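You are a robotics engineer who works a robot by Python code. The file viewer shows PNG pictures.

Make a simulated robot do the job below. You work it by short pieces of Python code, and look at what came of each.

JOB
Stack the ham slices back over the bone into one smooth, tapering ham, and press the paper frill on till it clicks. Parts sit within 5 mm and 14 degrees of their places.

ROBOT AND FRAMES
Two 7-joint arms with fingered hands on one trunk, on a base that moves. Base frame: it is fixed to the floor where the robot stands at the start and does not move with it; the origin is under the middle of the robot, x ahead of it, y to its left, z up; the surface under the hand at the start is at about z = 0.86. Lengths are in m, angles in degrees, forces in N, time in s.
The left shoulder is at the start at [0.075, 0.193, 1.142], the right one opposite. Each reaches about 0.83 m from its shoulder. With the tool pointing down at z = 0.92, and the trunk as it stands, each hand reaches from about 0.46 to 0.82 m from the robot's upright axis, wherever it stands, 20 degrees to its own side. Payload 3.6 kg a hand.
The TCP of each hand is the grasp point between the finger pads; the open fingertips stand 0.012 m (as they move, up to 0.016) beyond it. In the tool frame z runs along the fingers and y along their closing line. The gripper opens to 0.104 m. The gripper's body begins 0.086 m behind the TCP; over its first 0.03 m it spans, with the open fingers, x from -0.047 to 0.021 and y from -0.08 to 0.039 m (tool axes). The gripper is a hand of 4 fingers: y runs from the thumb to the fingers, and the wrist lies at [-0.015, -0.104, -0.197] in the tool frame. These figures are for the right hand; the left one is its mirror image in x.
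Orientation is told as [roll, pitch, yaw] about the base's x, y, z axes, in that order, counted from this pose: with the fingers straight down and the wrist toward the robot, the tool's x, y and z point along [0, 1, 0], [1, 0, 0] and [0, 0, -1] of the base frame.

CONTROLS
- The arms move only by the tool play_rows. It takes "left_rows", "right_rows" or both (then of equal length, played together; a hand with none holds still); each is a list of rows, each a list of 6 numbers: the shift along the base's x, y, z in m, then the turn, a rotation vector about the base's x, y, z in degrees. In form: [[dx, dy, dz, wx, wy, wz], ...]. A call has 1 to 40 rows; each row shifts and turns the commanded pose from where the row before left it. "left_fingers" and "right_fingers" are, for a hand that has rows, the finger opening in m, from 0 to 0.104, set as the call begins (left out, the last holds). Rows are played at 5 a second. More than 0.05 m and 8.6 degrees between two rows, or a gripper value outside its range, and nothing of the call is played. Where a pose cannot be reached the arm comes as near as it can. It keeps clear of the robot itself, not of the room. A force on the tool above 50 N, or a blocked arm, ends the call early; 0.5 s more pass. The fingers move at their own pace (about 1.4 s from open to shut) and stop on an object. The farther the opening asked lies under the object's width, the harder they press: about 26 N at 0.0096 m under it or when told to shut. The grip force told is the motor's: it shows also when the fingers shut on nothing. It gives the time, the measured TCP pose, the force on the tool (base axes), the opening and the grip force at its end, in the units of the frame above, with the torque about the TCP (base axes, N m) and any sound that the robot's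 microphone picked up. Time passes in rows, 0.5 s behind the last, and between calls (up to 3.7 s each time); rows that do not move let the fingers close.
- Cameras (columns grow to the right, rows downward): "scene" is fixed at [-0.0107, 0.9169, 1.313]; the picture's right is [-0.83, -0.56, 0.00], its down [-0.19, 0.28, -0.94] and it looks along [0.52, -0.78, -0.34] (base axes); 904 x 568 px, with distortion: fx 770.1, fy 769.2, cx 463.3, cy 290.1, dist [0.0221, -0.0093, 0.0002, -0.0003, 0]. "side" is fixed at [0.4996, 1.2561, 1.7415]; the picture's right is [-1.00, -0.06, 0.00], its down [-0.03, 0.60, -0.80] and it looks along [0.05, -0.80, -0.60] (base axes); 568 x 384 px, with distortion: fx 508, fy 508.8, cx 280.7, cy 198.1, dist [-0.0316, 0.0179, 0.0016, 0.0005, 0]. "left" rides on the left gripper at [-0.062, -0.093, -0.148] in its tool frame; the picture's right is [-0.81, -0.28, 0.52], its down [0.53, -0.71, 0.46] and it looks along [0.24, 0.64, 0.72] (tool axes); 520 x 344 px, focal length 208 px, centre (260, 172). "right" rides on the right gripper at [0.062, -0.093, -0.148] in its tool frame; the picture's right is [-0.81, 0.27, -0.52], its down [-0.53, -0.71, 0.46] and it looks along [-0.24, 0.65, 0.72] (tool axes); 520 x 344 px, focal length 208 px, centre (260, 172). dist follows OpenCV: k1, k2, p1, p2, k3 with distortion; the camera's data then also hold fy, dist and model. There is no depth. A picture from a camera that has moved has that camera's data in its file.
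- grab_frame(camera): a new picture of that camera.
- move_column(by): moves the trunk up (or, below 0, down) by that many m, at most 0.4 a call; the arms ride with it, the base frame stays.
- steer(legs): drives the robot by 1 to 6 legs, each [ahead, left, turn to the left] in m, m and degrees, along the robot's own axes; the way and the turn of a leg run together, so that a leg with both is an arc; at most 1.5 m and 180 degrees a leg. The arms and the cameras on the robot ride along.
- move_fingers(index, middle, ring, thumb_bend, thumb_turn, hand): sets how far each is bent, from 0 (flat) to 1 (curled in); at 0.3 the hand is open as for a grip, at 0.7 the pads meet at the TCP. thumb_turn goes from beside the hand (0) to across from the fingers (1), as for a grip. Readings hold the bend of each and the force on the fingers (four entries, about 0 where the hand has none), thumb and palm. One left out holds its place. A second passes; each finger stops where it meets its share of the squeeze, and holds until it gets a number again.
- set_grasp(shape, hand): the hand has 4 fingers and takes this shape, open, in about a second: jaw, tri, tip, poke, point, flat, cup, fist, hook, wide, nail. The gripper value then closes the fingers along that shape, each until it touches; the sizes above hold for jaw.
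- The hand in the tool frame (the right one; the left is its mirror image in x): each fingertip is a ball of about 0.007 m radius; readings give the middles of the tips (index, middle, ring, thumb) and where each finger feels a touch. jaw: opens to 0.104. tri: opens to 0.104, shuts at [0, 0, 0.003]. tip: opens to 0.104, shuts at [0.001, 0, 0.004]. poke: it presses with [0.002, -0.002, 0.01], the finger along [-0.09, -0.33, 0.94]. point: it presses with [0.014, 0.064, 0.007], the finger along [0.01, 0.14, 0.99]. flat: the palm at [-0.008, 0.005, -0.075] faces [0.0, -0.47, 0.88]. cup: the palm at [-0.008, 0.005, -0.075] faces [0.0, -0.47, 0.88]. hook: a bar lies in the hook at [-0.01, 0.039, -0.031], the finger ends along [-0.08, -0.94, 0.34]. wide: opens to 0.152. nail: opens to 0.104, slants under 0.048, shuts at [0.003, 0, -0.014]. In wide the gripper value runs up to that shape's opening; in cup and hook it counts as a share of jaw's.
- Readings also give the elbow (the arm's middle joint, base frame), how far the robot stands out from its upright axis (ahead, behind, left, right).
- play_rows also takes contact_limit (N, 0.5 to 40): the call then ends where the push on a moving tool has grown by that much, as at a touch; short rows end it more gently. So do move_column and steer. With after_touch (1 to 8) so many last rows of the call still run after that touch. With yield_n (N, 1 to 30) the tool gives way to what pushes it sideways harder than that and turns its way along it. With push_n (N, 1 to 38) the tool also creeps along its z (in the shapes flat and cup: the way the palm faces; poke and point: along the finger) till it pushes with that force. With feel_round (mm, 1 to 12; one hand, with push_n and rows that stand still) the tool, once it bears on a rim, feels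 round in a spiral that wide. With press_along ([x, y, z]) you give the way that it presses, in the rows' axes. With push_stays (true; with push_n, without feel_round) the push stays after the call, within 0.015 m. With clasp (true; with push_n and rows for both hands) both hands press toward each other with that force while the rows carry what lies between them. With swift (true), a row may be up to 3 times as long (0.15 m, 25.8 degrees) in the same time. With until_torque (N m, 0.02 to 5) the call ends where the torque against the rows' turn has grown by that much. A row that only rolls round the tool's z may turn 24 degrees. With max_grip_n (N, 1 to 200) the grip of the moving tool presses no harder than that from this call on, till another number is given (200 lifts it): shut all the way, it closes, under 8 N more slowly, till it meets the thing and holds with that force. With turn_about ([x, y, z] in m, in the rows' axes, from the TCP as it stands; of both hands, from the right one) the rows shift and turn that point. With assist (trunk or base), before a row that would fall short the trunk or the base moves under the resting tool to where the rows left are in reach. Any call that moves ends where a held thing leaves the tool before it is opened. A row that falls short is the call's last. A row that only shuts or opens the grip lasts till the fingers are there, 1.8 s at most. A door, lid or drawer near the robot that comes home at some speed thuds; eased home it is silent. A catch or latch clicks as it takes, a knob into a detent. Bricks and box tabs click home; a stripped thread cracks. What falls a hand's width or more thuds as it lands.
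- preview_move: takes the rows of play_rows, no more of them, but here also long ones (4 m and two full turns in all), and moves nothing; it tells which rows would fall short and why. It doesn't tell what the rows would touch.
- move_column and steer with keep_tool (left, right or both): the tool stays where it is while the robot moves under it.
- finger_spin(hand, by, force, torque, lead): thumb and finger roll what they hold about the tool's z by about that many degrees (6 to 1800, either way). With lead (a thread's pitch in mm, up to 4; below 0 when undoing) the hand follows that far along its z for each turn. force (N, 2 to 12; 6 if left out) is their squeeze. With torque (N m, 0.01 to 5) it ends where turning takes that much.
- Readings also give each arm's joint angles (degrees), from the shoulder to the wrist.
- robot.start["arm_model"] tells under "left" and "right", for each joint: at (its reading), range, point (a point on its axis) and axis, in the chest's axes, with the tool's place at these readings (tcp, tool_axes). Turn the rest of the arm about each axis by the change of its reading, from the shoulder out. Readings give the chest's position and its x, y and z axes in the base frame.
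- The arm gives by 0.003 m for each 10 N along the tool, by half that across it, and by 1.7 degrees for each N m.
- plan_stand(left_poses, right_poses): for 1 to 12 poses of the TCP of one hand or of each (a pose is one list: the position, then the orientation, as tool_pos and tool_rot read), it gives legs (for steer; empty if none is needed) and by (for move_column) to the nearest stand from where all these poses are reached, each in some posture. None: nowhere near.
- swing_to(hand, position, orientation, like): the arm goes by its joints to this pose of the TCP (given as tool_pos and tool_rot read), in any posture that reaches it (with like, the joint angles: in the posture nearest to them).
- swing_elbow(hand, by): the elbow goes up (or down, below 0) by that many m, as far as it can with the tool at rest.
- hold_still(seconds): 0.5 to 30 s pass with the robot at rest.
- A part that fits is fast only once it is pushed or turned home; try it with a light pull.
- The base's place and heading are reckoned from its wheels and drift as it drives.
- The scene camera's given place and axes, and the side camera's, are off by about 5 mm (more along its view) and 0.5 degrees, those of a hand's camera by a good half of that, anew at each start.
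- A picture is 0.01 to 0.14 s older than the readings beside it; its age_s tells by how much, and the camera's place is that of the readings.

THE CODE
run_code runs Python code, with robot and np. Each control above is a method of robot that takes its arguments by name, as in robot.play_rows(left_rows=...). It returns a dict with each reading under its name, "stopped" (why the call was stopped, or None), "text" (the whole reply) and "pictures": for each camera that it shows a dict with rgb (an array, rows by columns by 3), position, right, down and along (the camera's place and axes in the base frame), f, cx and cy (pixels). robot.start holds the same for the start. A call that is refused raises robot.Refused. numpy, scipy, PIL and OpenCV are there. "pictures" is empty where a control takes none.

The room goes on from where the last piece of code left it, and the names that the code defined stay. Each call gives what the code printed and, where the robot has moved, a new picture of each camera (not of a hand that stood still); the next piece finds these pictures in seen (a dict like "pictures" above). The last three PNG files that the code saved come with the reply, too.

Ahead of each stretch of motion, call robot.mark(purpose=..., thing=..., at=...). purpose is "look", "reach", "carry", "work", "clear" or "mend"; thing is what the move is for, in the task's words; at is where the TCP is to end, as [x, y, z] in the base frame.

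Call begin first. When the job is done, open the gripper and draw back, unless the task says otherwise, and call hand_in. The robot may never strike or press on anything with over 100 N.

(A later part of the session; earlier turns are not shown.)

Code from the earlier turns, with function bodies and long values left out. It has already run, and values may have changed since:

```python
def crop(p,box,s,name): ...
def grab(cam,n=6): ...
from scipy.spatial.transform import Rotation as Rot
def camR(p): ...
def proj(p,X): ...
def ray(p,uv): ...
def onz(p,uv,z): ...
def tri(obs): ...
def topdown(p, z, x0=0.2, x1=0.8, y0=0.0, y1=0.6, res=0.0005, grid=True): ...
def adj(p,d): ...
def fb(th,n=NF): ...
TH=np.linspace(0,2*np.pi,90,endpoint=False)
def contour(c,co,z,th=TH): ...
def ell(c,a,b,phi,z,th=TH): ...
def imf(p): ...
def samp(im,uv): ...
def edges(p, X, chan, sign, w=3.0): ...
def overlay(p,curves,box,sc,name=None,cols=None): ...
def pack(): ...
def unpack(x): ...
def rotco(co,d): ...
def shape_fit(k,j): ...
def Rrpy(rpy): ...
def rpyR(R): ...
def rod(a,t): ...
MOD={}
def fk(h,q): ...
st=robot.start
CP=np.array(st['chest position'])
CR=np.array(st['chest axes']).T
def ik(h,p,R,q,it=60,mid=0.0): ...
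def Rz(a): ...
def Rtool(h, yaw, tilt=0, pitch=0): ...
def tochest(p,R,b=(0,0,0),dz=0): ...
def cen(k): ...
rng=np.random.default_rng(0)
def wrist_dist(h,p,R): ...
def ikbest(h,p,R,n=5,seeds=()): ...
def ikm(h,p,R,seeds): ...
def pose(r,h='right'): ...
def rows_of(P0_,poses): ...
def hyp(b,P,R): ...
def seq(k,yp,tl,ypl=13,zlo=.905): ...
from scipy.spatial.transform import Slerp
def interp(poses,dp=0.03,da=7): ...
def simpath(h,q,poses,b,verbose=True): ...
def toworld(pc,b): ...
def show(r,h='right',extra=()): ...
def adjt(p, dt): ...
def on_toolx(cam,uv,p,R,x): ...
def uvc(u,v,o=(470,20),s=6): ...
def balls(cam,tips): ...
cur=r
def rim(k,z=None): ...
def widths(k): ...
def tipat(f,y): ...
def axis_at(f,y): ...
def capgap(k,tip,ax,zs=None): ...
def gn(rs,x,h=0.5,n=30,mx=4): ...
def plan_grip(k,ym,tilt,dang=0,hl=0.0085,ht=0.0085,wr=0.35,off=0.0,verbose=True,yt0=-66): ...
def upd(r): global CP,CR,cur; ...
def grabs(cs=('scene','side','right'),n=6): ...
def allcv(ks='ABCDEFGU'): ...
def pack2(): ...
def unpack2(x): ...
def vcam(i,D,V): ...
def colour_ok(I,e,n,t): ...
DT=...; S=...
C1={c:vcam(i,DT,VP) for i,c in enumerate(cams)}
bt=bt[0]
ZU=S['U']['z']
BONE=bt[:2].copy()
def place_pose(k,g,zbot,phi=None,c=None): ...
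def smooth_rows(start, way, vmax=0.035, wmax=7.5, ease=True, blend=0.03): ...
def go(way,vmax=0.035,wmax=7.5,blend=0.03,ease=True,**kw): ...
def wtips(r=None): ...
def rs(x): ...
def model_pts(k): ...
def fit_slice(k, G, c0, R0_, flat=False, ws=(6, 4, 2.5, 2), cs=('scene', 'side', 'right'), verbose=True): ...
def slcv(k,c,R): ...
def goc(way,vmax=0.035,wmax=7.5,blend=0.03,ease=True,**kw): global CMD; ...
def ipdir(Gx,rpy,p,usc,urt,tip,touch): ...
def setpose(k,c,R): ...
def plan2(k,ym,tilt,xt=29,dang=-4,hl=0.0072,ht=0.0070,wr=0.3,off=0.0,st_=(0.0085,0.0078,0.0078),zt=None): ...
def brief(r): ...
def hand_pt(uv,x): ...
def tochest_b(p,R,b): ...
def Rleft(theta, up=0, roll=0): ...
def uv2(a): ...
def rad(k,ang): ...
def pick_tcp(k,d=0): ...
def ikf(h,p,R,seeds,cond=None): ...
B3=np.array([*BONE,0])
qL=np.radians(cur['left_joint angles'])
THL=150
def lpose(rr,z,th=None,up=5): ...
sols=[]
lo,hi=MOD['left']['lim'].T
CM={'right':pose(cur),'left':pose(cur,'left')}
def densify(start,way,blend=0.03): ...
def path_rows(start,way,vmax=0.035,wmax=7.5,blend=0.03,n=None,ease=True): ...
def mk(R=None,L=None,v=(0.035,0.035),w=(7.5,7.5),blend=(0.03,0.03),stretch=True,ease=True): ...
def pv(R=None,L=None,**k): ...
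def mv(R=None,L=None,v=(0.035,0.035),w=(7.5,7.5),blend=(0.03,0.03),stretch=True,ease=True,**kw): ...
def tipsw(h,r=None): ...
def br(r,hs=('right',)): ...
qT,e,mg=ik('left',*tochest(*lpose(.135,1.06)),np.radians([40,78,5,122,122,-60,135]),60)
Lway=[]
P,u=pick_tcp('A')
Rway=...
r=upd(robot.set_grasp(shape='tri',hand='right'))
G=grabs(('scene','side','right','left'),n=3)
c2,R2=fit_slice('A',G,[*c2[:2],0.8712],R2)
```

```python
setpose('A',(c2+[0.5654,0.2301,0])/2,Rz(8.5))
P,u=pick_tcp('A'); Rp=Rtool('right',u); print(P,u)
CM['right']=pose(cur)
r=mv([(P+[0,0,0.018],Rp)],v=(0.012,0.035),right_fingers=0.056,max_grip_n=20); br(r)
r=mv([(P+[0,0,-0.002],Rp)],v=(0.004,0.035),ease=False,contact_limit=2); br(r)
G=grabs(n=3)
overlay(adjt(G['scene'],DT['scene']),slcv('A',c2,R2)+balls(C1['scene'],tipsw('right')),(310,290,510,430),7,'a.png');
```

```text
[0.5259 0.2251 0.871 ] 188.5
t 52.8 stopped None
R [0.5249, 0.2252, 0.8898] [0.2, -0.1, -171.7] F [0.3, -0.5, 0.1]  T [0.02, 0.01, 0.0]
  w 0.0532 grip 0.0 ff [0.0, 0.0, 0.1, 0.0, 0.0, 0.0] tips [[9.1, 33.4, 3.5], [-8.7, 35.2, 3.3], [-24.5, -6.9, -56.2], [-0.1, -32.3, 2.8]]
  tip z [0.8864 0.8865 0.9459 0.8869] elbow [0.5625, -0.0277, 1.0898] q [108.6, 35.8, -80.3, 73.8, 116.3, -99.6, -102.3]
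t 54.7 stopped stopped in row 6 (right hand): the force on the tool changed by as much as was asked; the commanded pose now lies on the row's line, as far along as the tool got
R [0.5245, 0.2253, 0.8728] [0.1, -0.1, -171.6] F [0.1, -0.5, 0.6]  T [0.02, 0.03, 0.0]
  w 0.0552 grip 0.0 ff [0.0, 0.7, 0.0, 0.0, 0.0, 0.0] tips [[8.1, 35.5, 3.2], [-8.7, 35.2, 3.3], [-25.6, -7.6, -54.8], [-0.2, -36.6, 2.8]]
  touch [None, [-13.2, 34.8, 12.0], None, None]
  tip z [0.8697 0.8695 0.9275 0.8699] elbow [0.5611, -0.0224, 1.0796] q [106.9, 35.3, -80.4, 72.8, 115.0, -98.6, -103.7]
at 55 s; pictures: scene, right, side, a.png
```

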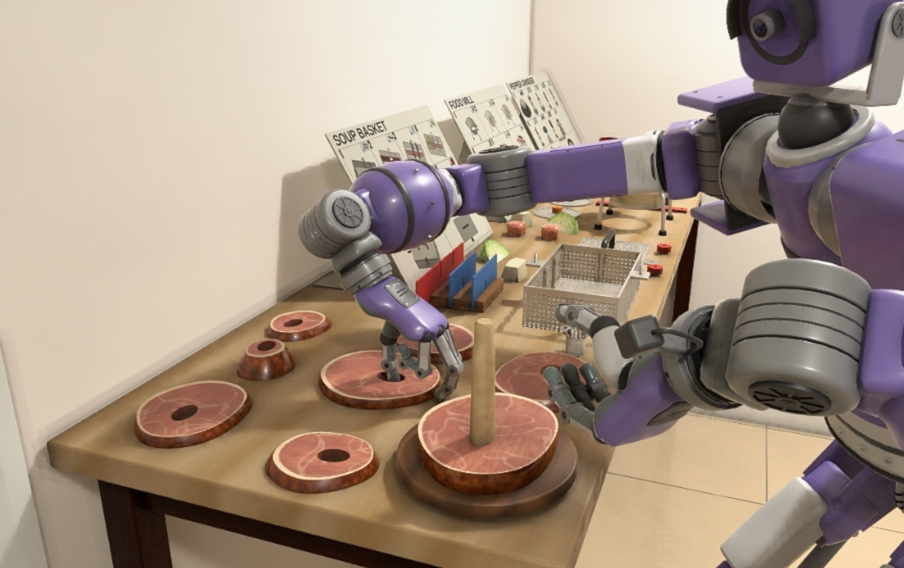

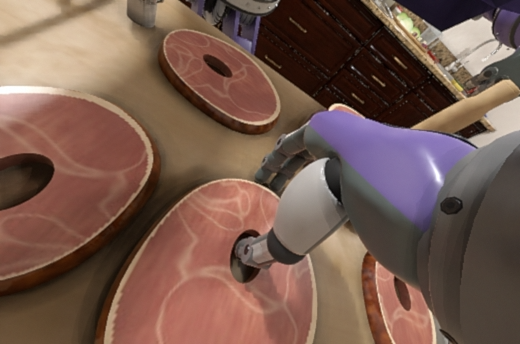

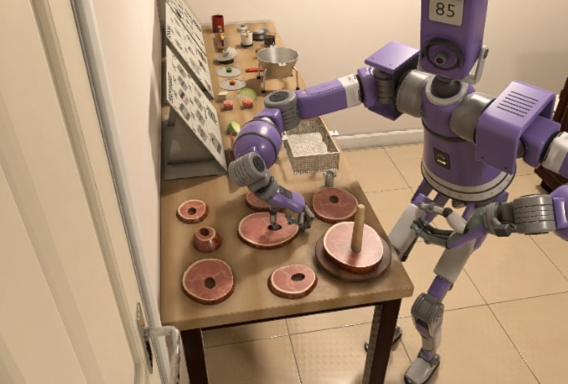

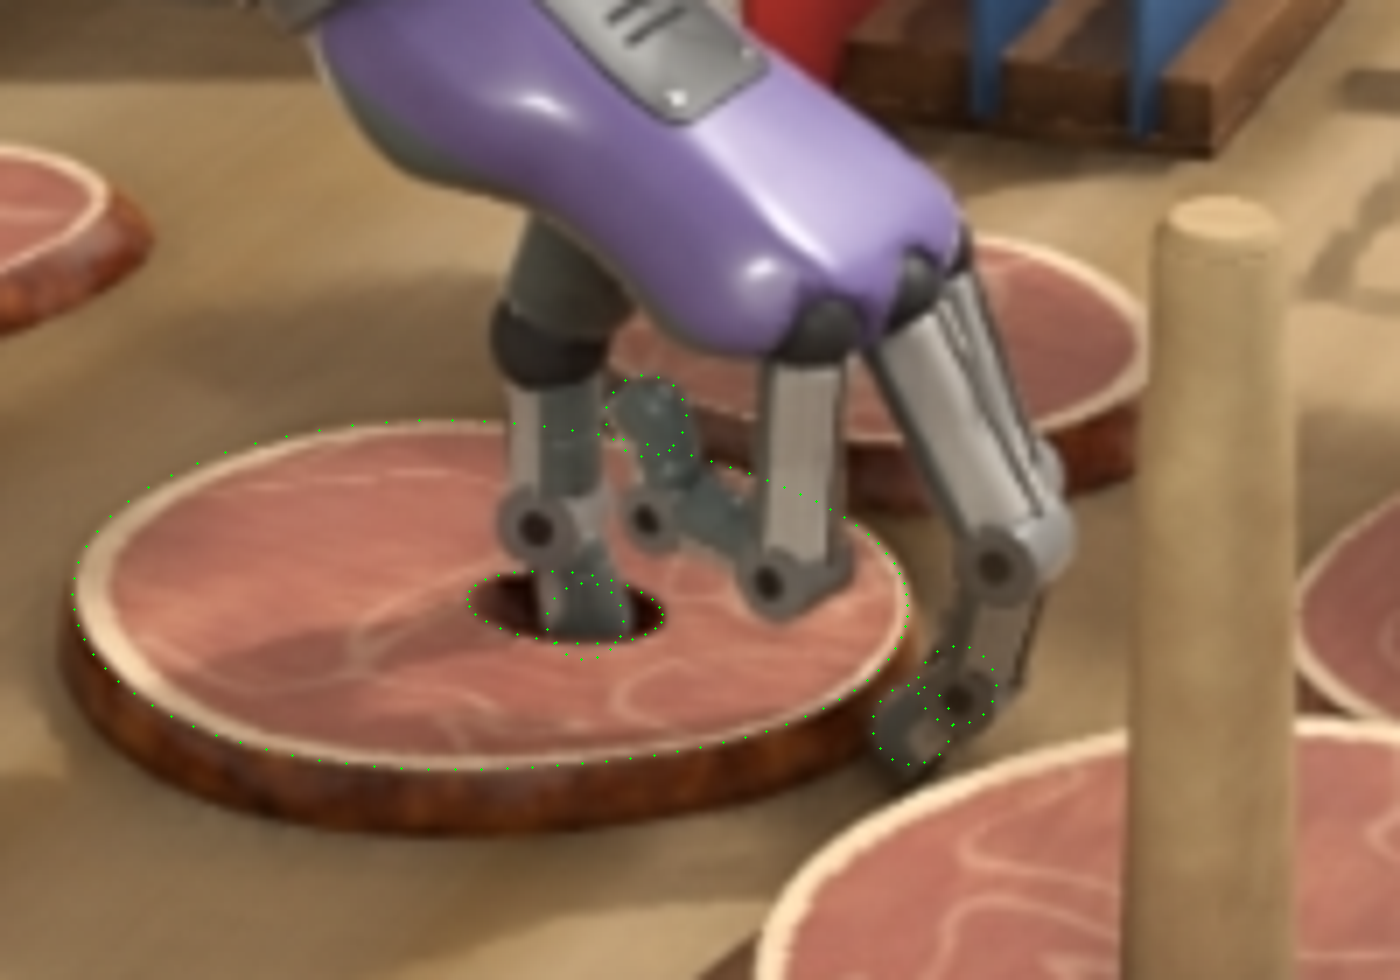

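```python
p,R=pose(cur); piv=p+R@np.array([0,0.030,0.010]); Rn=Rtool('right',u,0,-2.4); pn=piv+Rn@R.T@(p-piv)+[0,0,0.0002]
rows=rows_of(CM['right'],[(pn,Rn)])+[[0.]*6]*4
r=upd(robot.play_rows(right_rows=rows,right_fingers=0.0,max_grip_n=20)); CM['right']=(pn,Rn); br(r)
robot.mark(purpose='carry',thing='largest ham slice',at=[float(v) for v in B3+uv2(103)*.04+[0,0,1.07]])
G=grabs(n=2)
overlay(adjt(G['scene'],DT['scene']),balls(C1['scene'],tipsw('right')),(310,290,510,430),7,'b.png');
r=mv([(pn+[0,0,0.014],Rn)],v=(0.004,0.035)); br(r)
G=grabs(n=3)
c2,R2=fit_slice('A',G,c2+[0,0,0.005],R2,ws=(10,6,4,2.5,2))
overlay(adjt(G['scene'],DT['scene']),slcv('A',c2,R2)+balls(C1['scene'],tipsw('right')),(310,290,510,430),7,'a.png');
```

```text
t 56.1 stopped None
R [0.5265, 0.2256, 0.8737] [0.1, -1.8, -171.6] F [2.4, 0.2, 4.8] [1.5, -0.08, 4.63] T [0.02, -0.18, -0.01]
  w 0.0423 grip 0.0 ff [0.0, 0.0, 0.1, 0.0, 5.3, 0.0] tips [[9.8, 30.1, 3.7], [-9.1, 29.1, 4.3], [-25.6, -7.6, -54.8], [0.0, -29.0, 4.0]]
  touch [None, None, None, [4.1, -31.6, 11.6]]
  tip z [0.871  0.8703 0.9282 0.8688] elbow [0.56, -0.0212, 1.082] q [106.6, 34.6, -79.9, 70.5, 116.1, -99.8, -104.9]
t 57.8 stopped None
R [0.5259, 0.2254, 0.8864] [0.2, -2.5, -171.6] F [1.0, -0.3, -2.1]  T [-0.04, 0.1, -0.04]
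  w 0.0356 grip 20.1 ff [8.2, 7.8, 0.0, 0.0, 16.7, 0.0] tips [[9.5, 26.0, 4.3], [-8.9, 26.0, 2.9], [-26.0, -4.5, -64.9], [-1.0, -25.7, 3.2]]
  touch [[8.3, 21.8, 6.6], [-7.4, 21.7, 6.4], None, [1.1, -20.2, 2.6]]
  tip z [0.8833 0.8846 0.951  0.8821] elbow [0.5622, -0.0243, 1.0847] q [107.4, 34.8, -79.1, 70.9, 116.9, -101.1, -103.7]
A hole [0.5653 0.2324 0.8843] roll/pitch/phi [0.1 0.7 4.1] n 274 med 0.27 inl 0.88
at 58 s; pictures: scene, right, side, b.png, a.png
```

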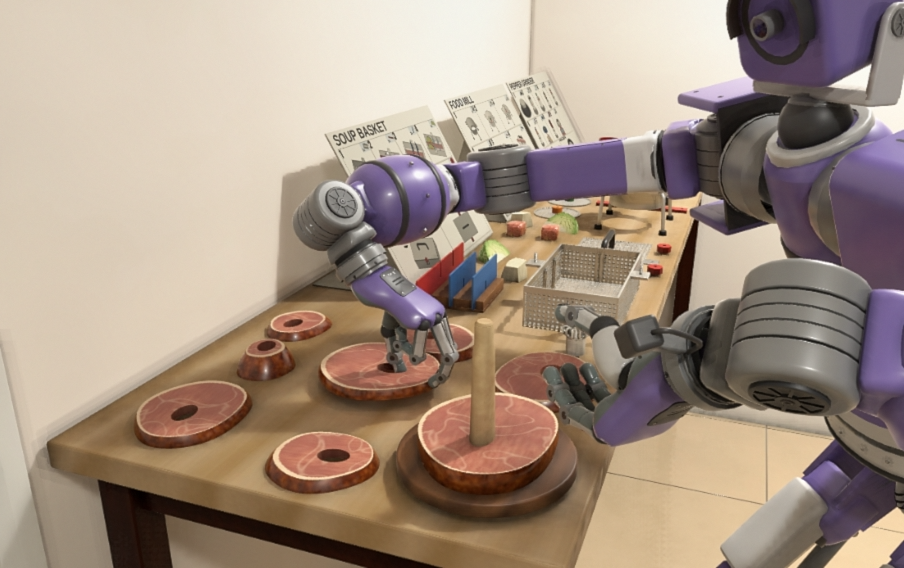

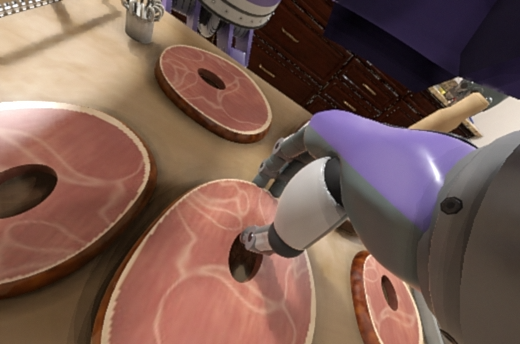

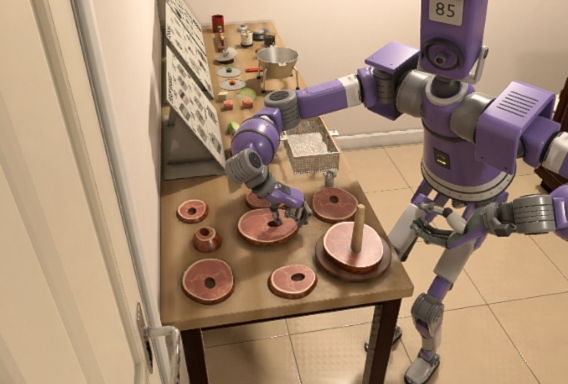

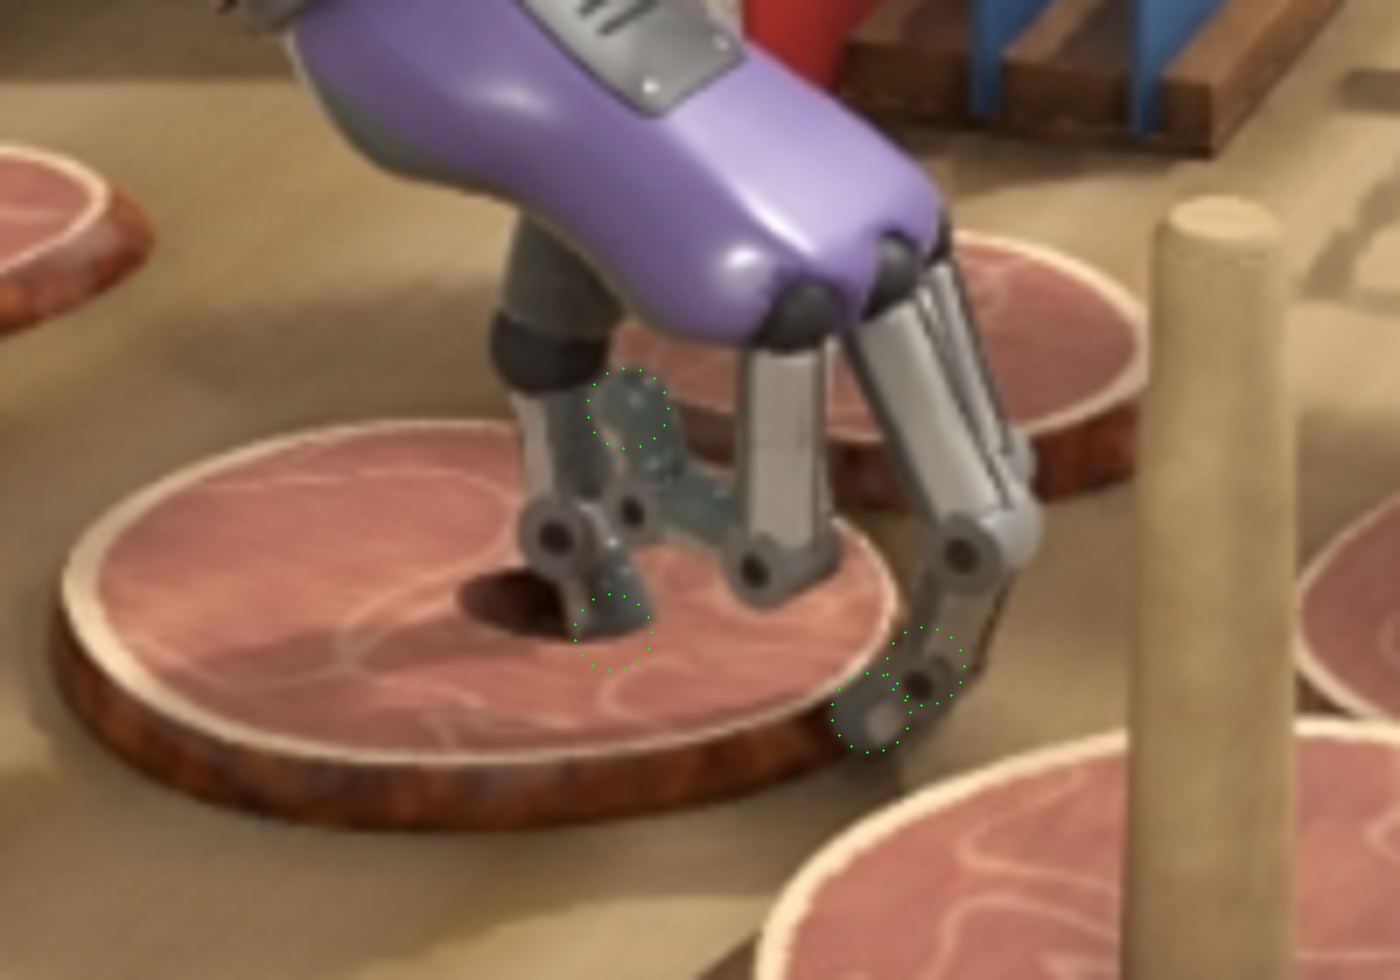

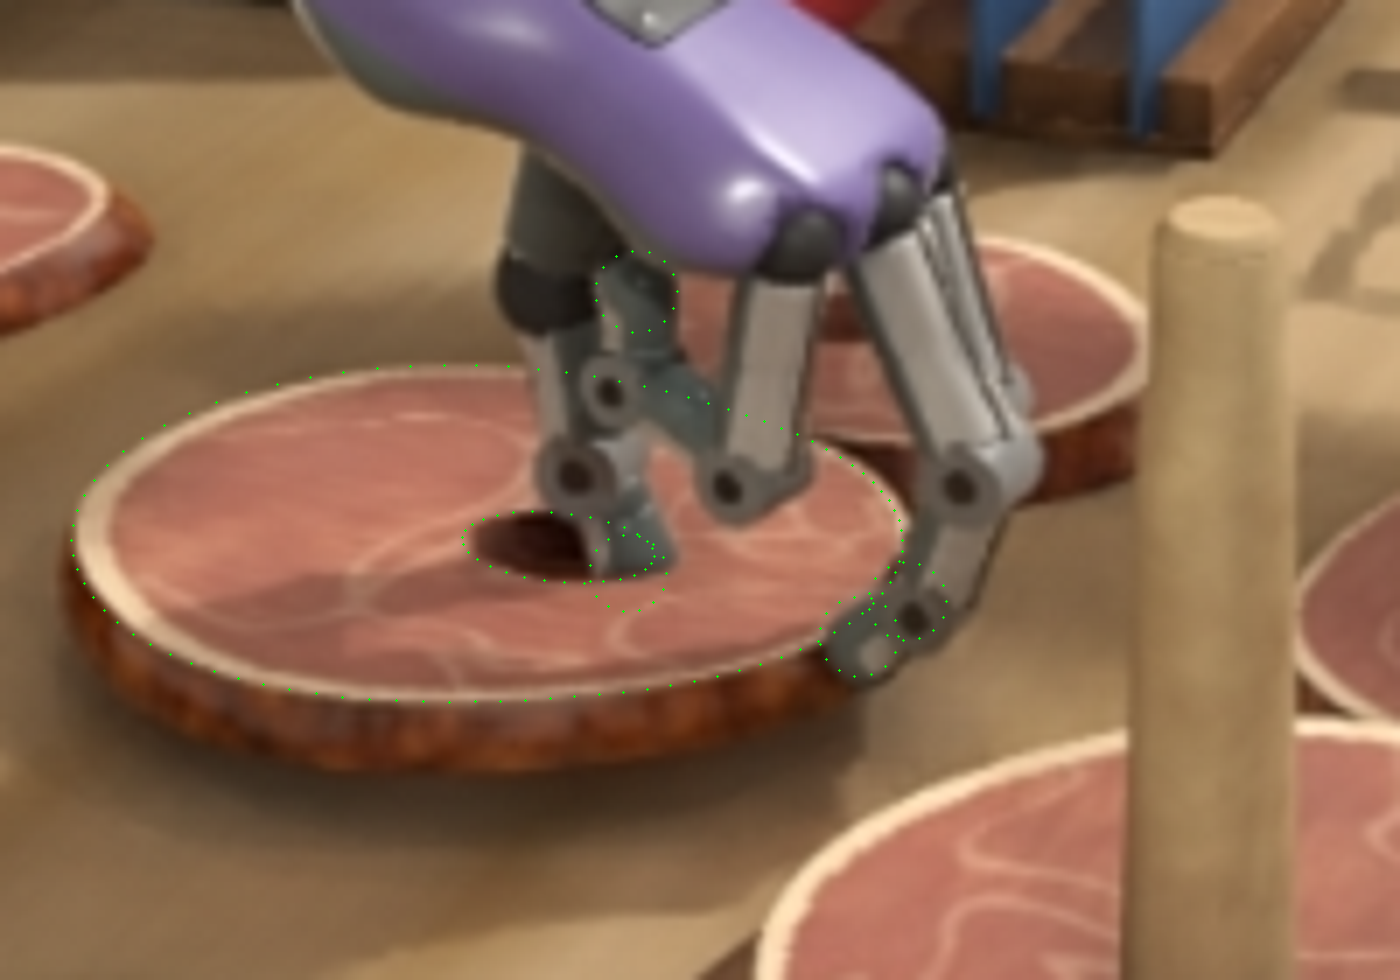

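```python
def rel(h,c,R,r=None):
    p,Rh=pose(r or cur,h); return Rh.T@(c-p),Rh.T@R
def hand_for(relp,c,R):
    Rh=R@relp[1].T; return np.array(c)-Rh@relp[0],Rh
def slice_at(relp,h,r=None):
    p,Rh=pose(r or cur,h); return p+Rh@relp[0],Rh@relp[1]
ZH=1.060
relR=rel('right',c2,R2); print(relR[0])
def carry_way(relR,c,phi0,turn):
    c=np.array(c); e=np.array([*BONE,ZH]); d=np.linalg.norm((e-c)[:2]); f=max(0.0,1-0.14/d)
    mid=c+(e-c)*f; mid[2]=ZH+0.002
    c1=c+[0,0,0.04]; n=max(1,int(abs(turn)//60)+1); way=[hand_for(relR,c1,Rz(phi0+turn*0.03))]
    for t in np.linspace(0,1,n+1)[1:]: way.append(hand_for(relR,c1+(mid-c1)*t,Rz(phi0+turn*(0.03+0.62*t))))
    for t in (0.5,1): way.append(hand_for(relR,mid+(e-mid)*t,Rz(phi0+turn*(0.65+0.35*t))))
    return way
Rway=carry_way(relR,c2,4.1,-81.1)
for p,R in Rway: print(p,rpyR(R))
if pv(Rway,v=(0.028,0.03),w=(6,6)):
    r=mv(Rway,v=(0.028,0.03),w=(6,6)); br(r)
    G=grabs(('scene','side','right','left'),n=3)
    c3,R3=fit_slice('A',G,*slice_at(relR,'right'),cs=('scene','side','right')); print('in hand',rel('right',c3,R3)[0])
    overlay(adjt(G['scene'],DT['scene']),slcv('A',c3,R3)+balls(C1['scene'],tipsw('left')),(380,200,660,420),5,'a.png')
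    overlay(adjt(G['left'],DT['left']),slcv('A',c3,R3)+[ell(bt,.0085,.0085,0,bt[2],TH[::5]),contour(S['U']['c'],S['U']['co'],ZU)],(150,60,420,320),4.5,'b.png')
```

```text
[-0.0012 -0.0401  0.0003]
[0.5256 0.2271 0.9259] [   0.3008   -1.8481 -174.0208]
[0.4872 0.264  0.9948] [  0.3008  -1.8481 160.8382]
[0.4561 0.2986 1.0636] [  0.3008  -1.8481 135.6972]
[0.4007 0.3358 1.0626] [  0.3008  -1.8481 121.5047]
[0.3468 0.371  1.0616] [  0.3008  -1.8481 107.3122]
rows 16 | ['every row is in reach']
t 61.5 stopped None
R [0.3479, 0.3709, 1.0614] [0.4, -1.9, 107.5] F [0.6, -0.2, -2.1]  T [0.13, 0.06, -0.02]
  w 0.0351 grip 19.7 ff [8.4, 8.6, 0.0, 0.1, 18.1, 0.1] tips [[9.5, 26.0, 4.3], [-8.9, 26.0, 2.9], [-25.0, -3.9, -66.7], [-1.0, -25.7, 3.2]]
  touch [[8.4, 22.6, 4.8], [-7.2, 23.3, 7.1], None, [1.4, -19.4, 3.2]]
  tip z [1.058  1.0593 1.1278 1.0573] elbow [0.5399, 0.024, 1.2086] q [133.3, 25.5, -85.3, 104.3, 91.3, -60.1, 21.1]
A hole [0.3607 0.3327 1.0588] roll/pitch/phi [  0.9   0.1 -73.3] n 248 med 0.3 inl 0.9
in hand [-0.0007 -0.0403  0.0012]
at 61 s; pictures: scene, right, side, a.png, b.png
```

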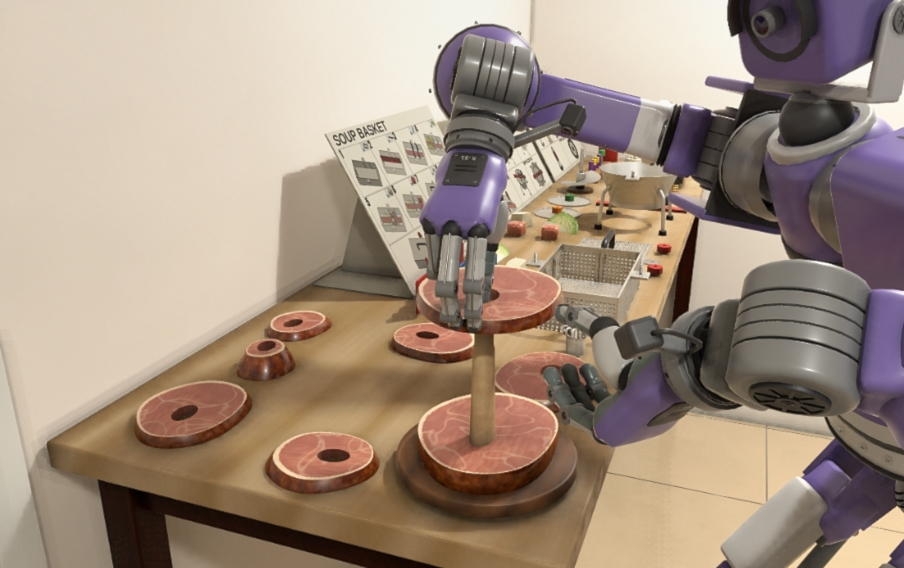

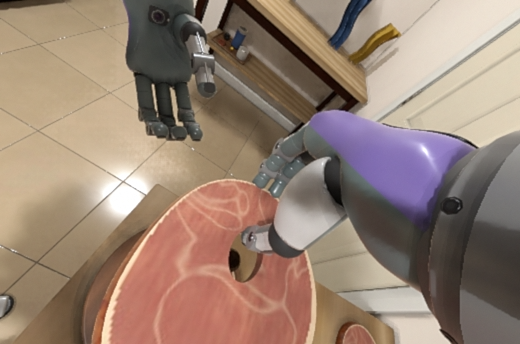

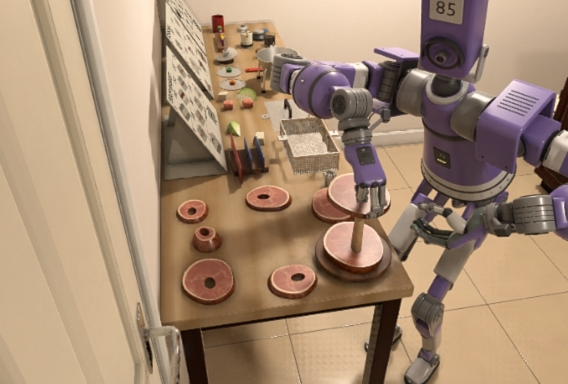

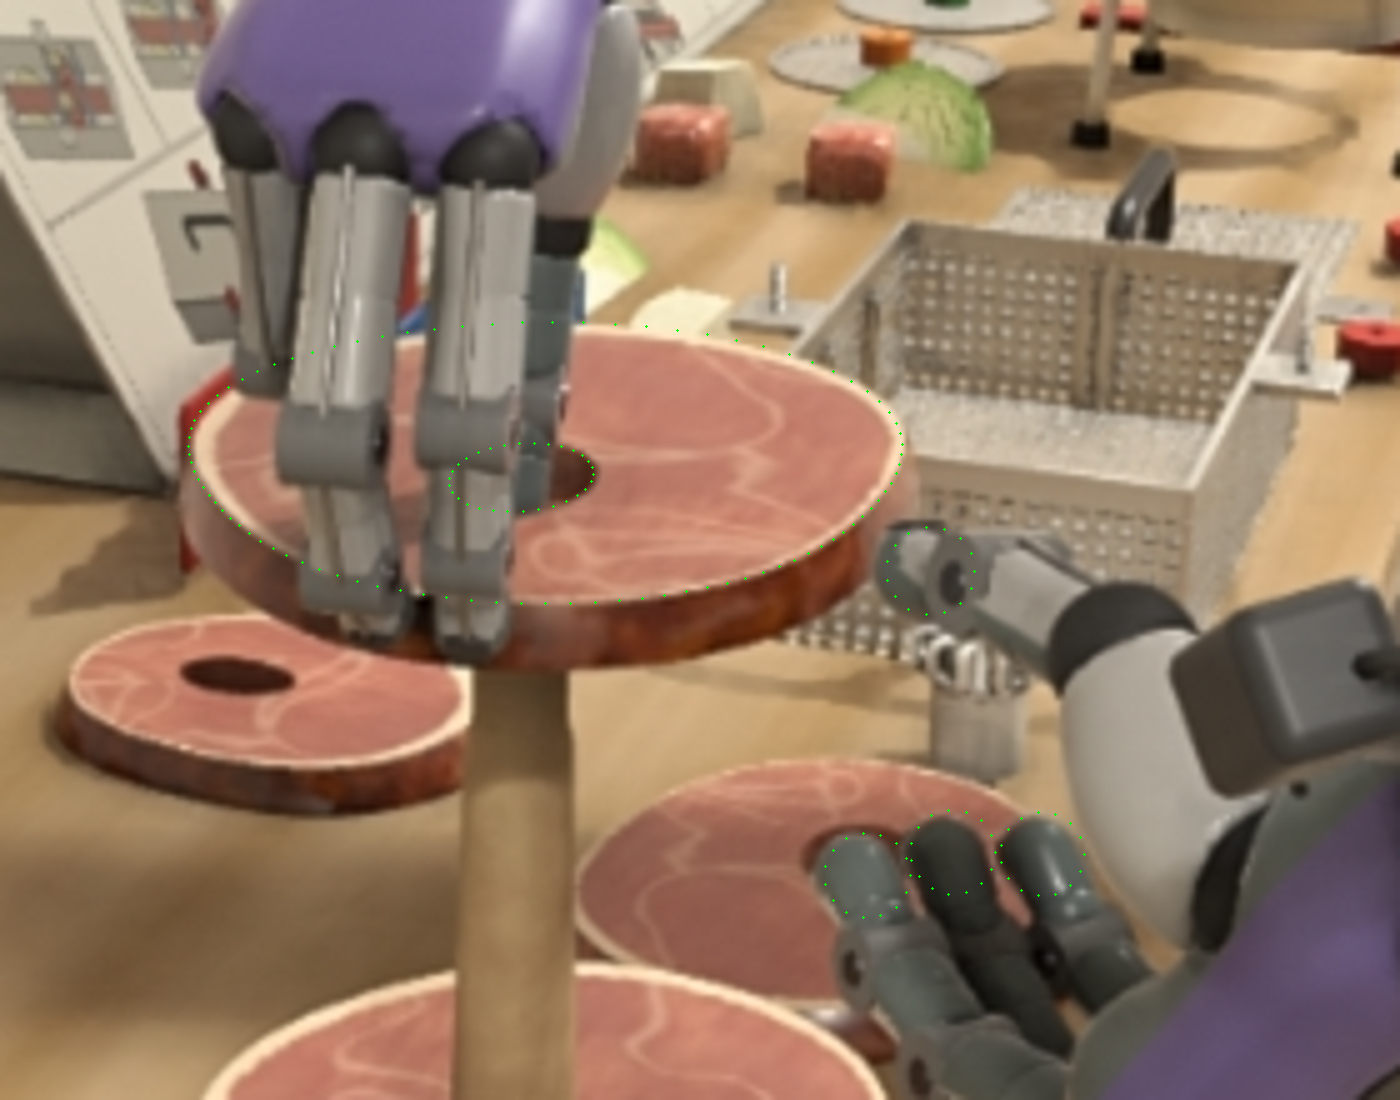

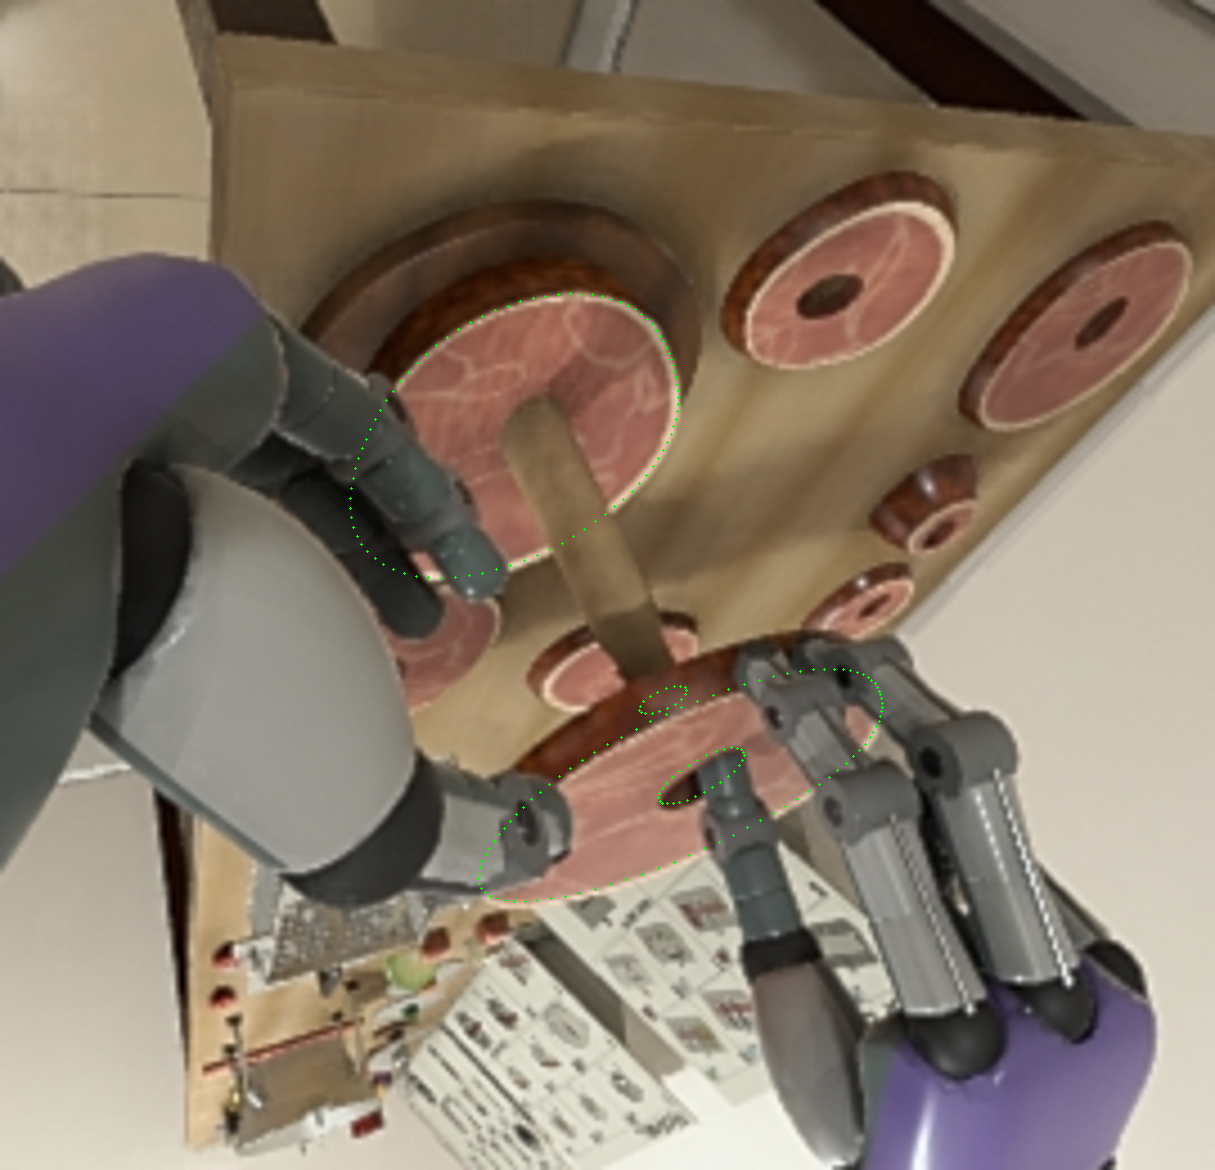

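```python
from PIL import Image
G=grabs(('scene','side','left','right'),3)
Image.fromarray(np.asarray(G['scene']['rgb']).astype(np.uint8)).resize((1808,1136),Image.LANCZOS).save('a.png')
Image.fromarray(np.asarray(G['left']['rgb']).astype(np.uint8)).resize((1040,688),Image.LANCZOS).save('b.png')
Image.fromarray(np.asarray(G['side']['rgb']).astype(np.uint8)).resize((1136,768),Image.LANCZOS).save('c.png')
```

```text
at 61 s; pictures: a.png, b.png, c.png
```

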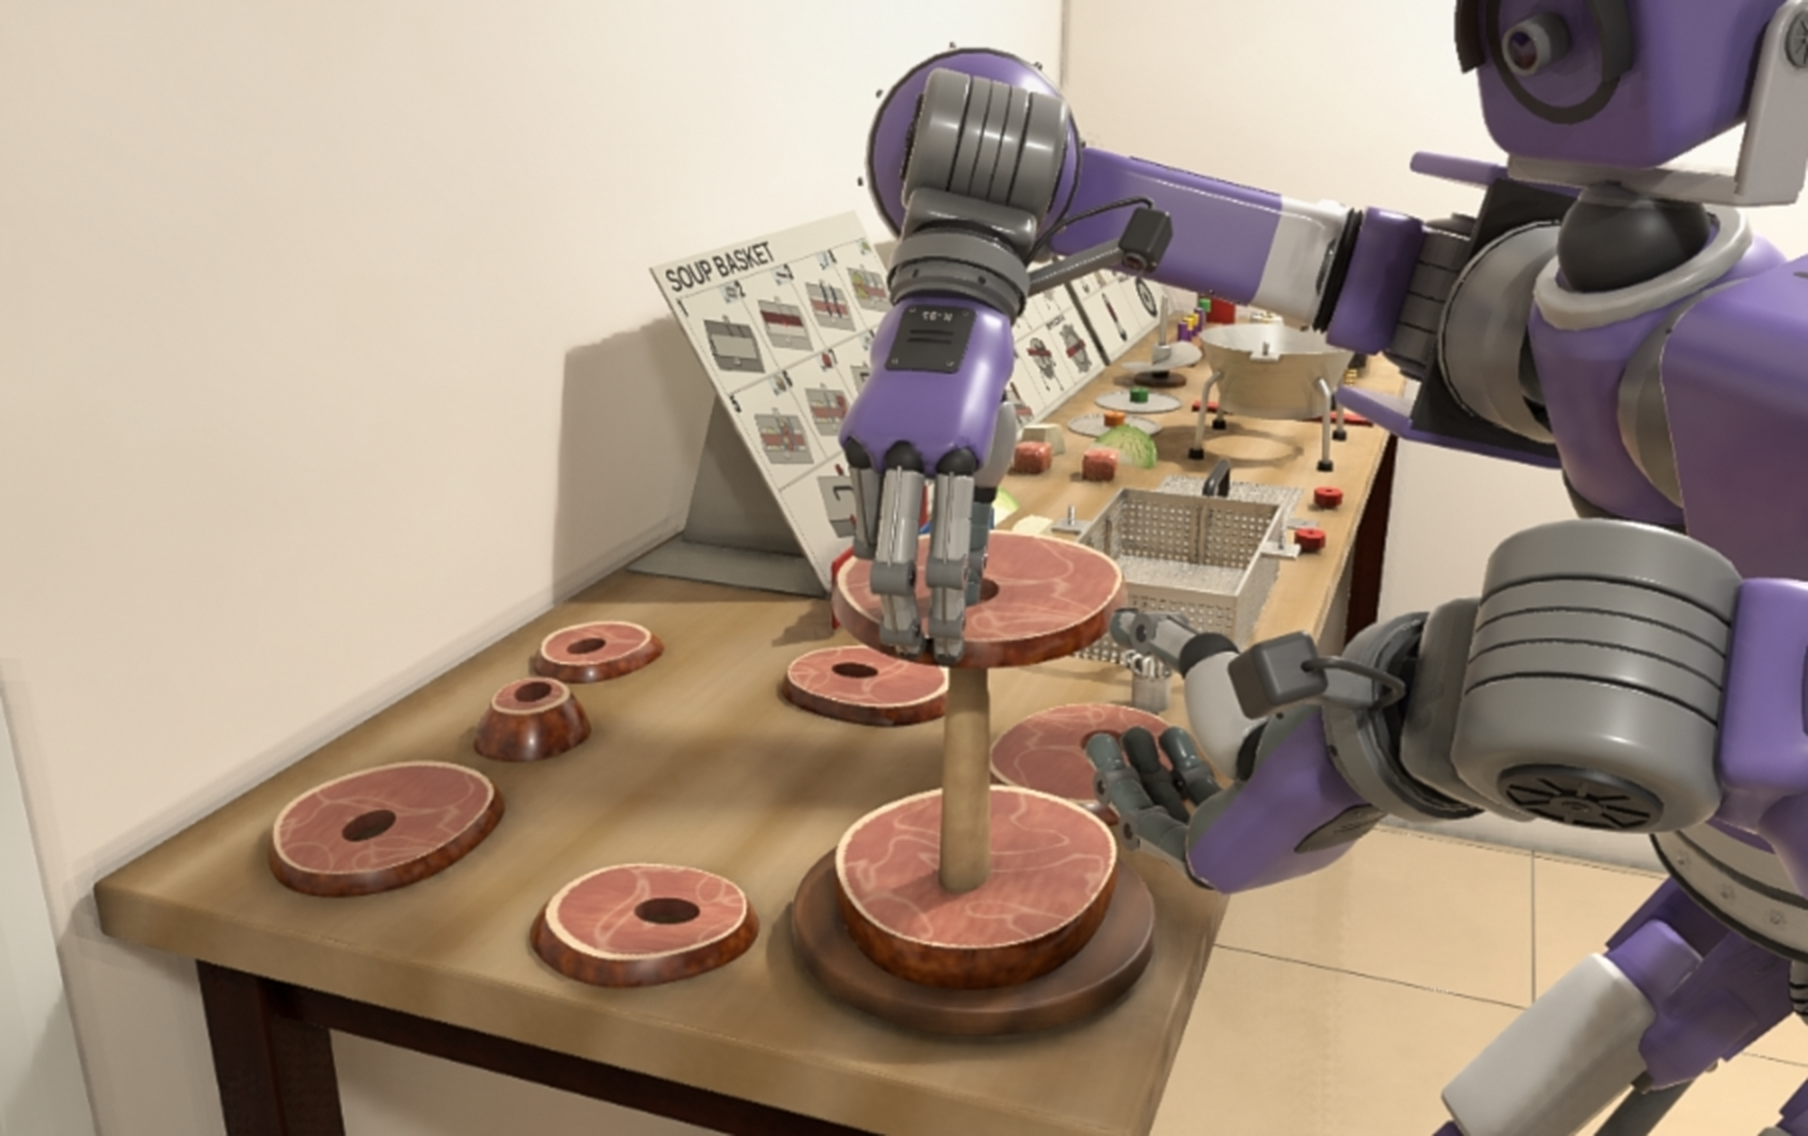

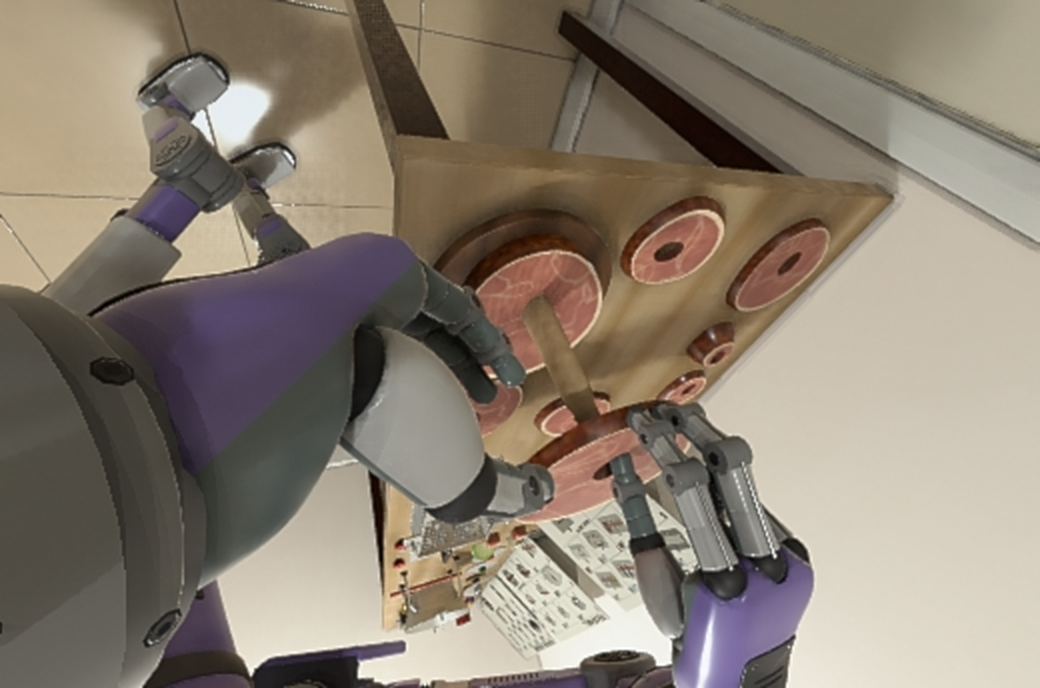

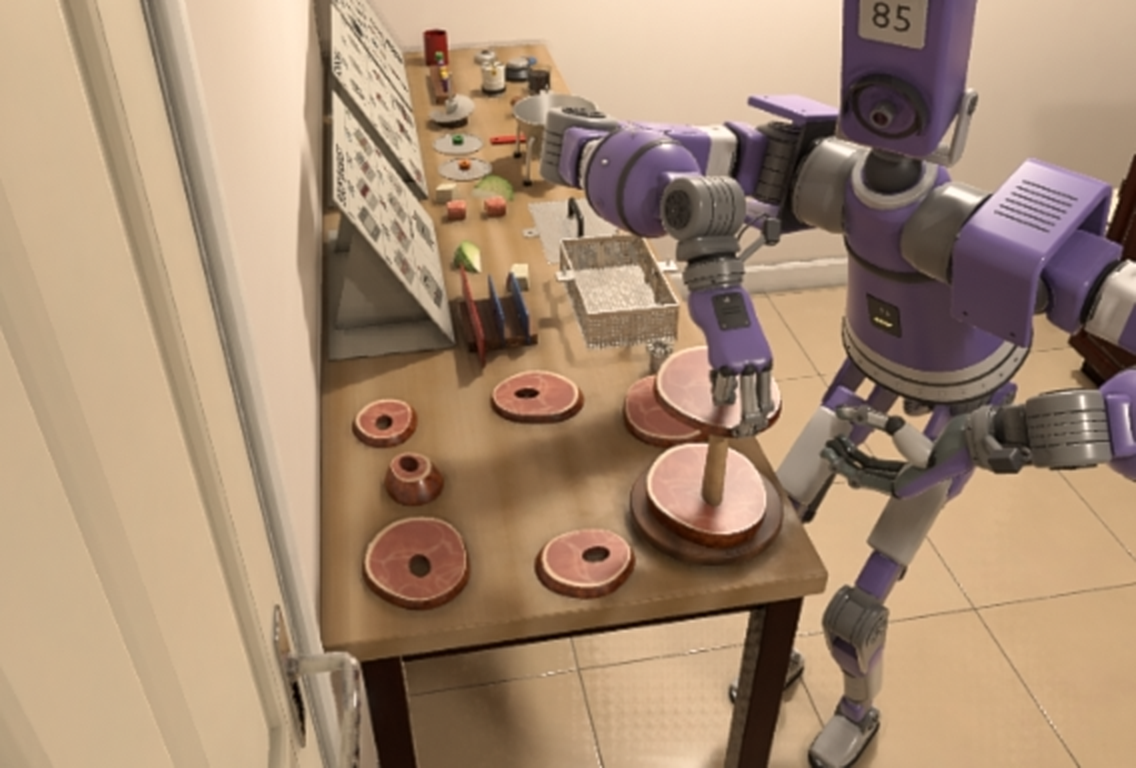

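```python
c3,R3=fit_slice('A',G,c3,R3,cs=('scene','side','right','left'))
pl=lpose(.033,1.0525)
robot.mark(purpose='reach',thing='largest ham slice (hand-over to left hand)',at=[float(v) for v in pl[0]])
r=mv(L=[lpose(.085,1.0525),pl],v=(.03,.025),left_fingers=0.034,contact_limit=None) if False else mv(L=[lpose(.085,1.0525),pl],v=(.03,.025),left_fingers=0.034)
br(r,('right','left'))
```

```text
A hole [0.3607 0.3326 1.059 ] roll/pitch/phi [  0.8   0.1 -73.4] n 303 med 0.43 inl 0.82
t 63.3 stopped None
R [0.3479, 0.3709, 1.0611] [0.4, -1.9, 107.6] F [0.2, -0.3, -1.6]  T [0.1, 0.06, -0.03]
  w 0.0344 grip 20.2 ff [8.0, 8.4, 0.1, 0.0, 17.7, 0.0] tips [[9.5, 26.0, 4.3], [-9.1, 25.9, 3.7], [-25.0, -3.9, -66.7], [-0.4, -24.2, 2.7]]
  touch [[8.5, 21.8, 5.3], [-7.1, 22.2, 6.4], None, [-1.7, -19.4, 2.9]]
  tip z [1.0577 1.0582 1.1275 1.0576] elbow [0.5399, 0.0229, 1.2175] q [134.3, 25.6, -86.5, 104.3, 92.2, -59.2, 20.9]
L [0.3313, 0.3477, 1.0534] [-177.3, 85.1, -27.3] F [0.1, -0.7, -0.7]  T [-0.04, -0.03, 0.01]
  w 0.0339 grip 0.1 ff [0.1, 0.0, 0.0, 0.1, 0.0, 0.1] tips [[-5.7, 24.1, 4.5], [10.6, 23.9, 4.1], [27.5, 24.0, 0.3], [-0.9, -25.2, 3.8]]
  tip z [1.0298 1.0299 1.0294 1.0788] elbow [-0.1324, 0.4417, 1.2229] q [-15.3, 113.2, 38.1, 128.0, 147.7, -25.6, 119.4]
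at 63 s; pictures: scene, left, side
```

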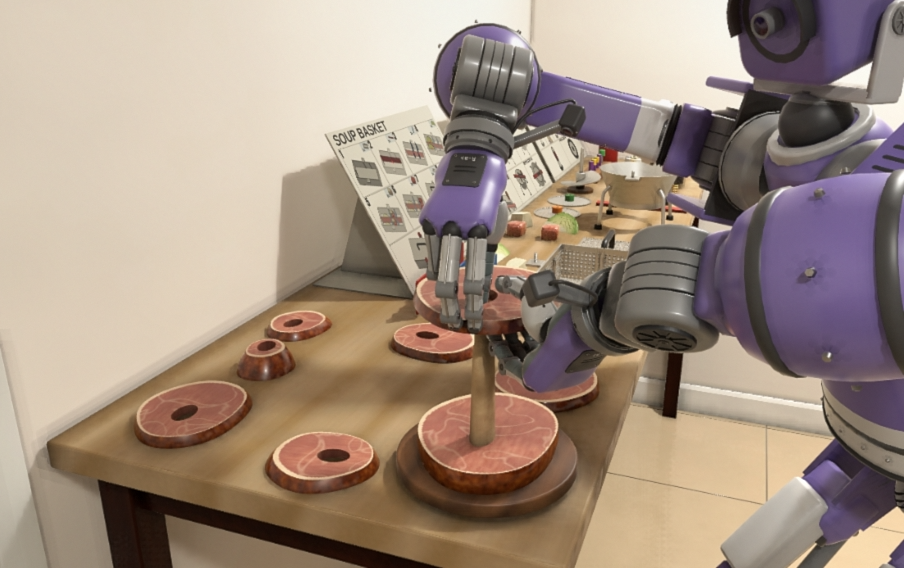

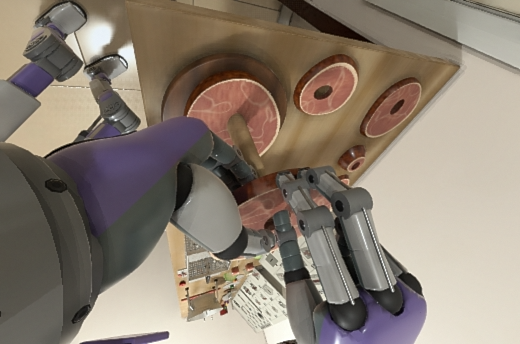

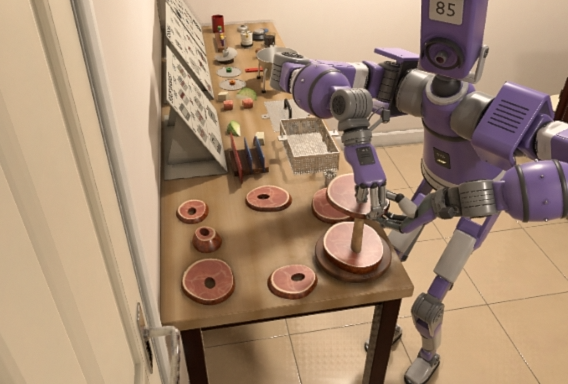

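```python
r=upd(robot.play_rows(left_rows=[[0]*6]*3,left_fingers=0.0,max_grip_n=30))
br(r,('right','left'))
G=grabs(('scene','side','left','right'),3)
c4,R4=fit_slice('A',G,c3,R3,cs=('scene','side','right','left'))
im1=overlay(adjt(G['scene'],DT['scene']),slcv('A',c4,R4),(380,220,620,420),4,'a.png')
im2=overlay(adjt(G['right'],DT['right']),slcv('A',c4,R4),(0,0,520,344),2,'b.png')
```

```text
t 65.3 stopped None
R [0.347, 0.3712, 1.0609] [0.3, -1.7, 107.6] F [0.1, -0.7, -3.2] [0.32, 0.16, -1.85] T [0.03, 0.02, 0.01]
  w 0.0344 grip 20.2 ff [8.7, 7.2, 0.1, 0.1, 17.5, 0.0] tips [[9.5, 26.0, 4.3], [-9.1, 25.9, 3.7], [-25.0, -3.9, -66.7], [0.1, -24.3, 2.8]]
  touch [[9.4, 22.4, 4.5], [-6.7, 21.9, 6.4], None, [-0.6, -18.8, 3.3]]
  tip z [1.0574 1.0579 1.1273 1.0574] elbow [0.5399, 0.0229, 1.2175] q [134.4, 25.6, -86.5, 104.1, 92.3, -59.3, 20.8]
L [0.3313, 0.3478, 1.0537] [-175.2, 85.1, -25.2] F [-0.5, 0.9, 0.1] [-0.29, -0.07, 0.0] T [0.14, 0.05, -0.02]
  w 0.0068 grip 26.2 ff [12.7, 7.0, 3.7, 0.1, 24.0, 0.1] tips [[-4.4, 11.3, 4.8], [11.7, 10.7, 2.9], [26.8, 8.6, -0.3], [-0.2, -9.9, 2.9]]
  touch [[-3.5, 7.0, 4.4], [10.4, 5.6, 4.2], [27.0, 3.9, 0.8], [0.5, -5.5, 1.6]]
  tip z [1.0429 1.0432 1.0449 1.0638] elbow [-0.1328, 0.4402, 1.2245] q [-15.1, 113.3, 38.0, 128.0, 147.6, -25.6, 119.4]
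A hole [0.3615 0.3325 1.0598] roll/pitch/phi [ -4.7  -2.8 -72.2] n 238 med 0.4 inl 0.82
at 65 s; pictures: scene, left, side, a.png, b.png
```

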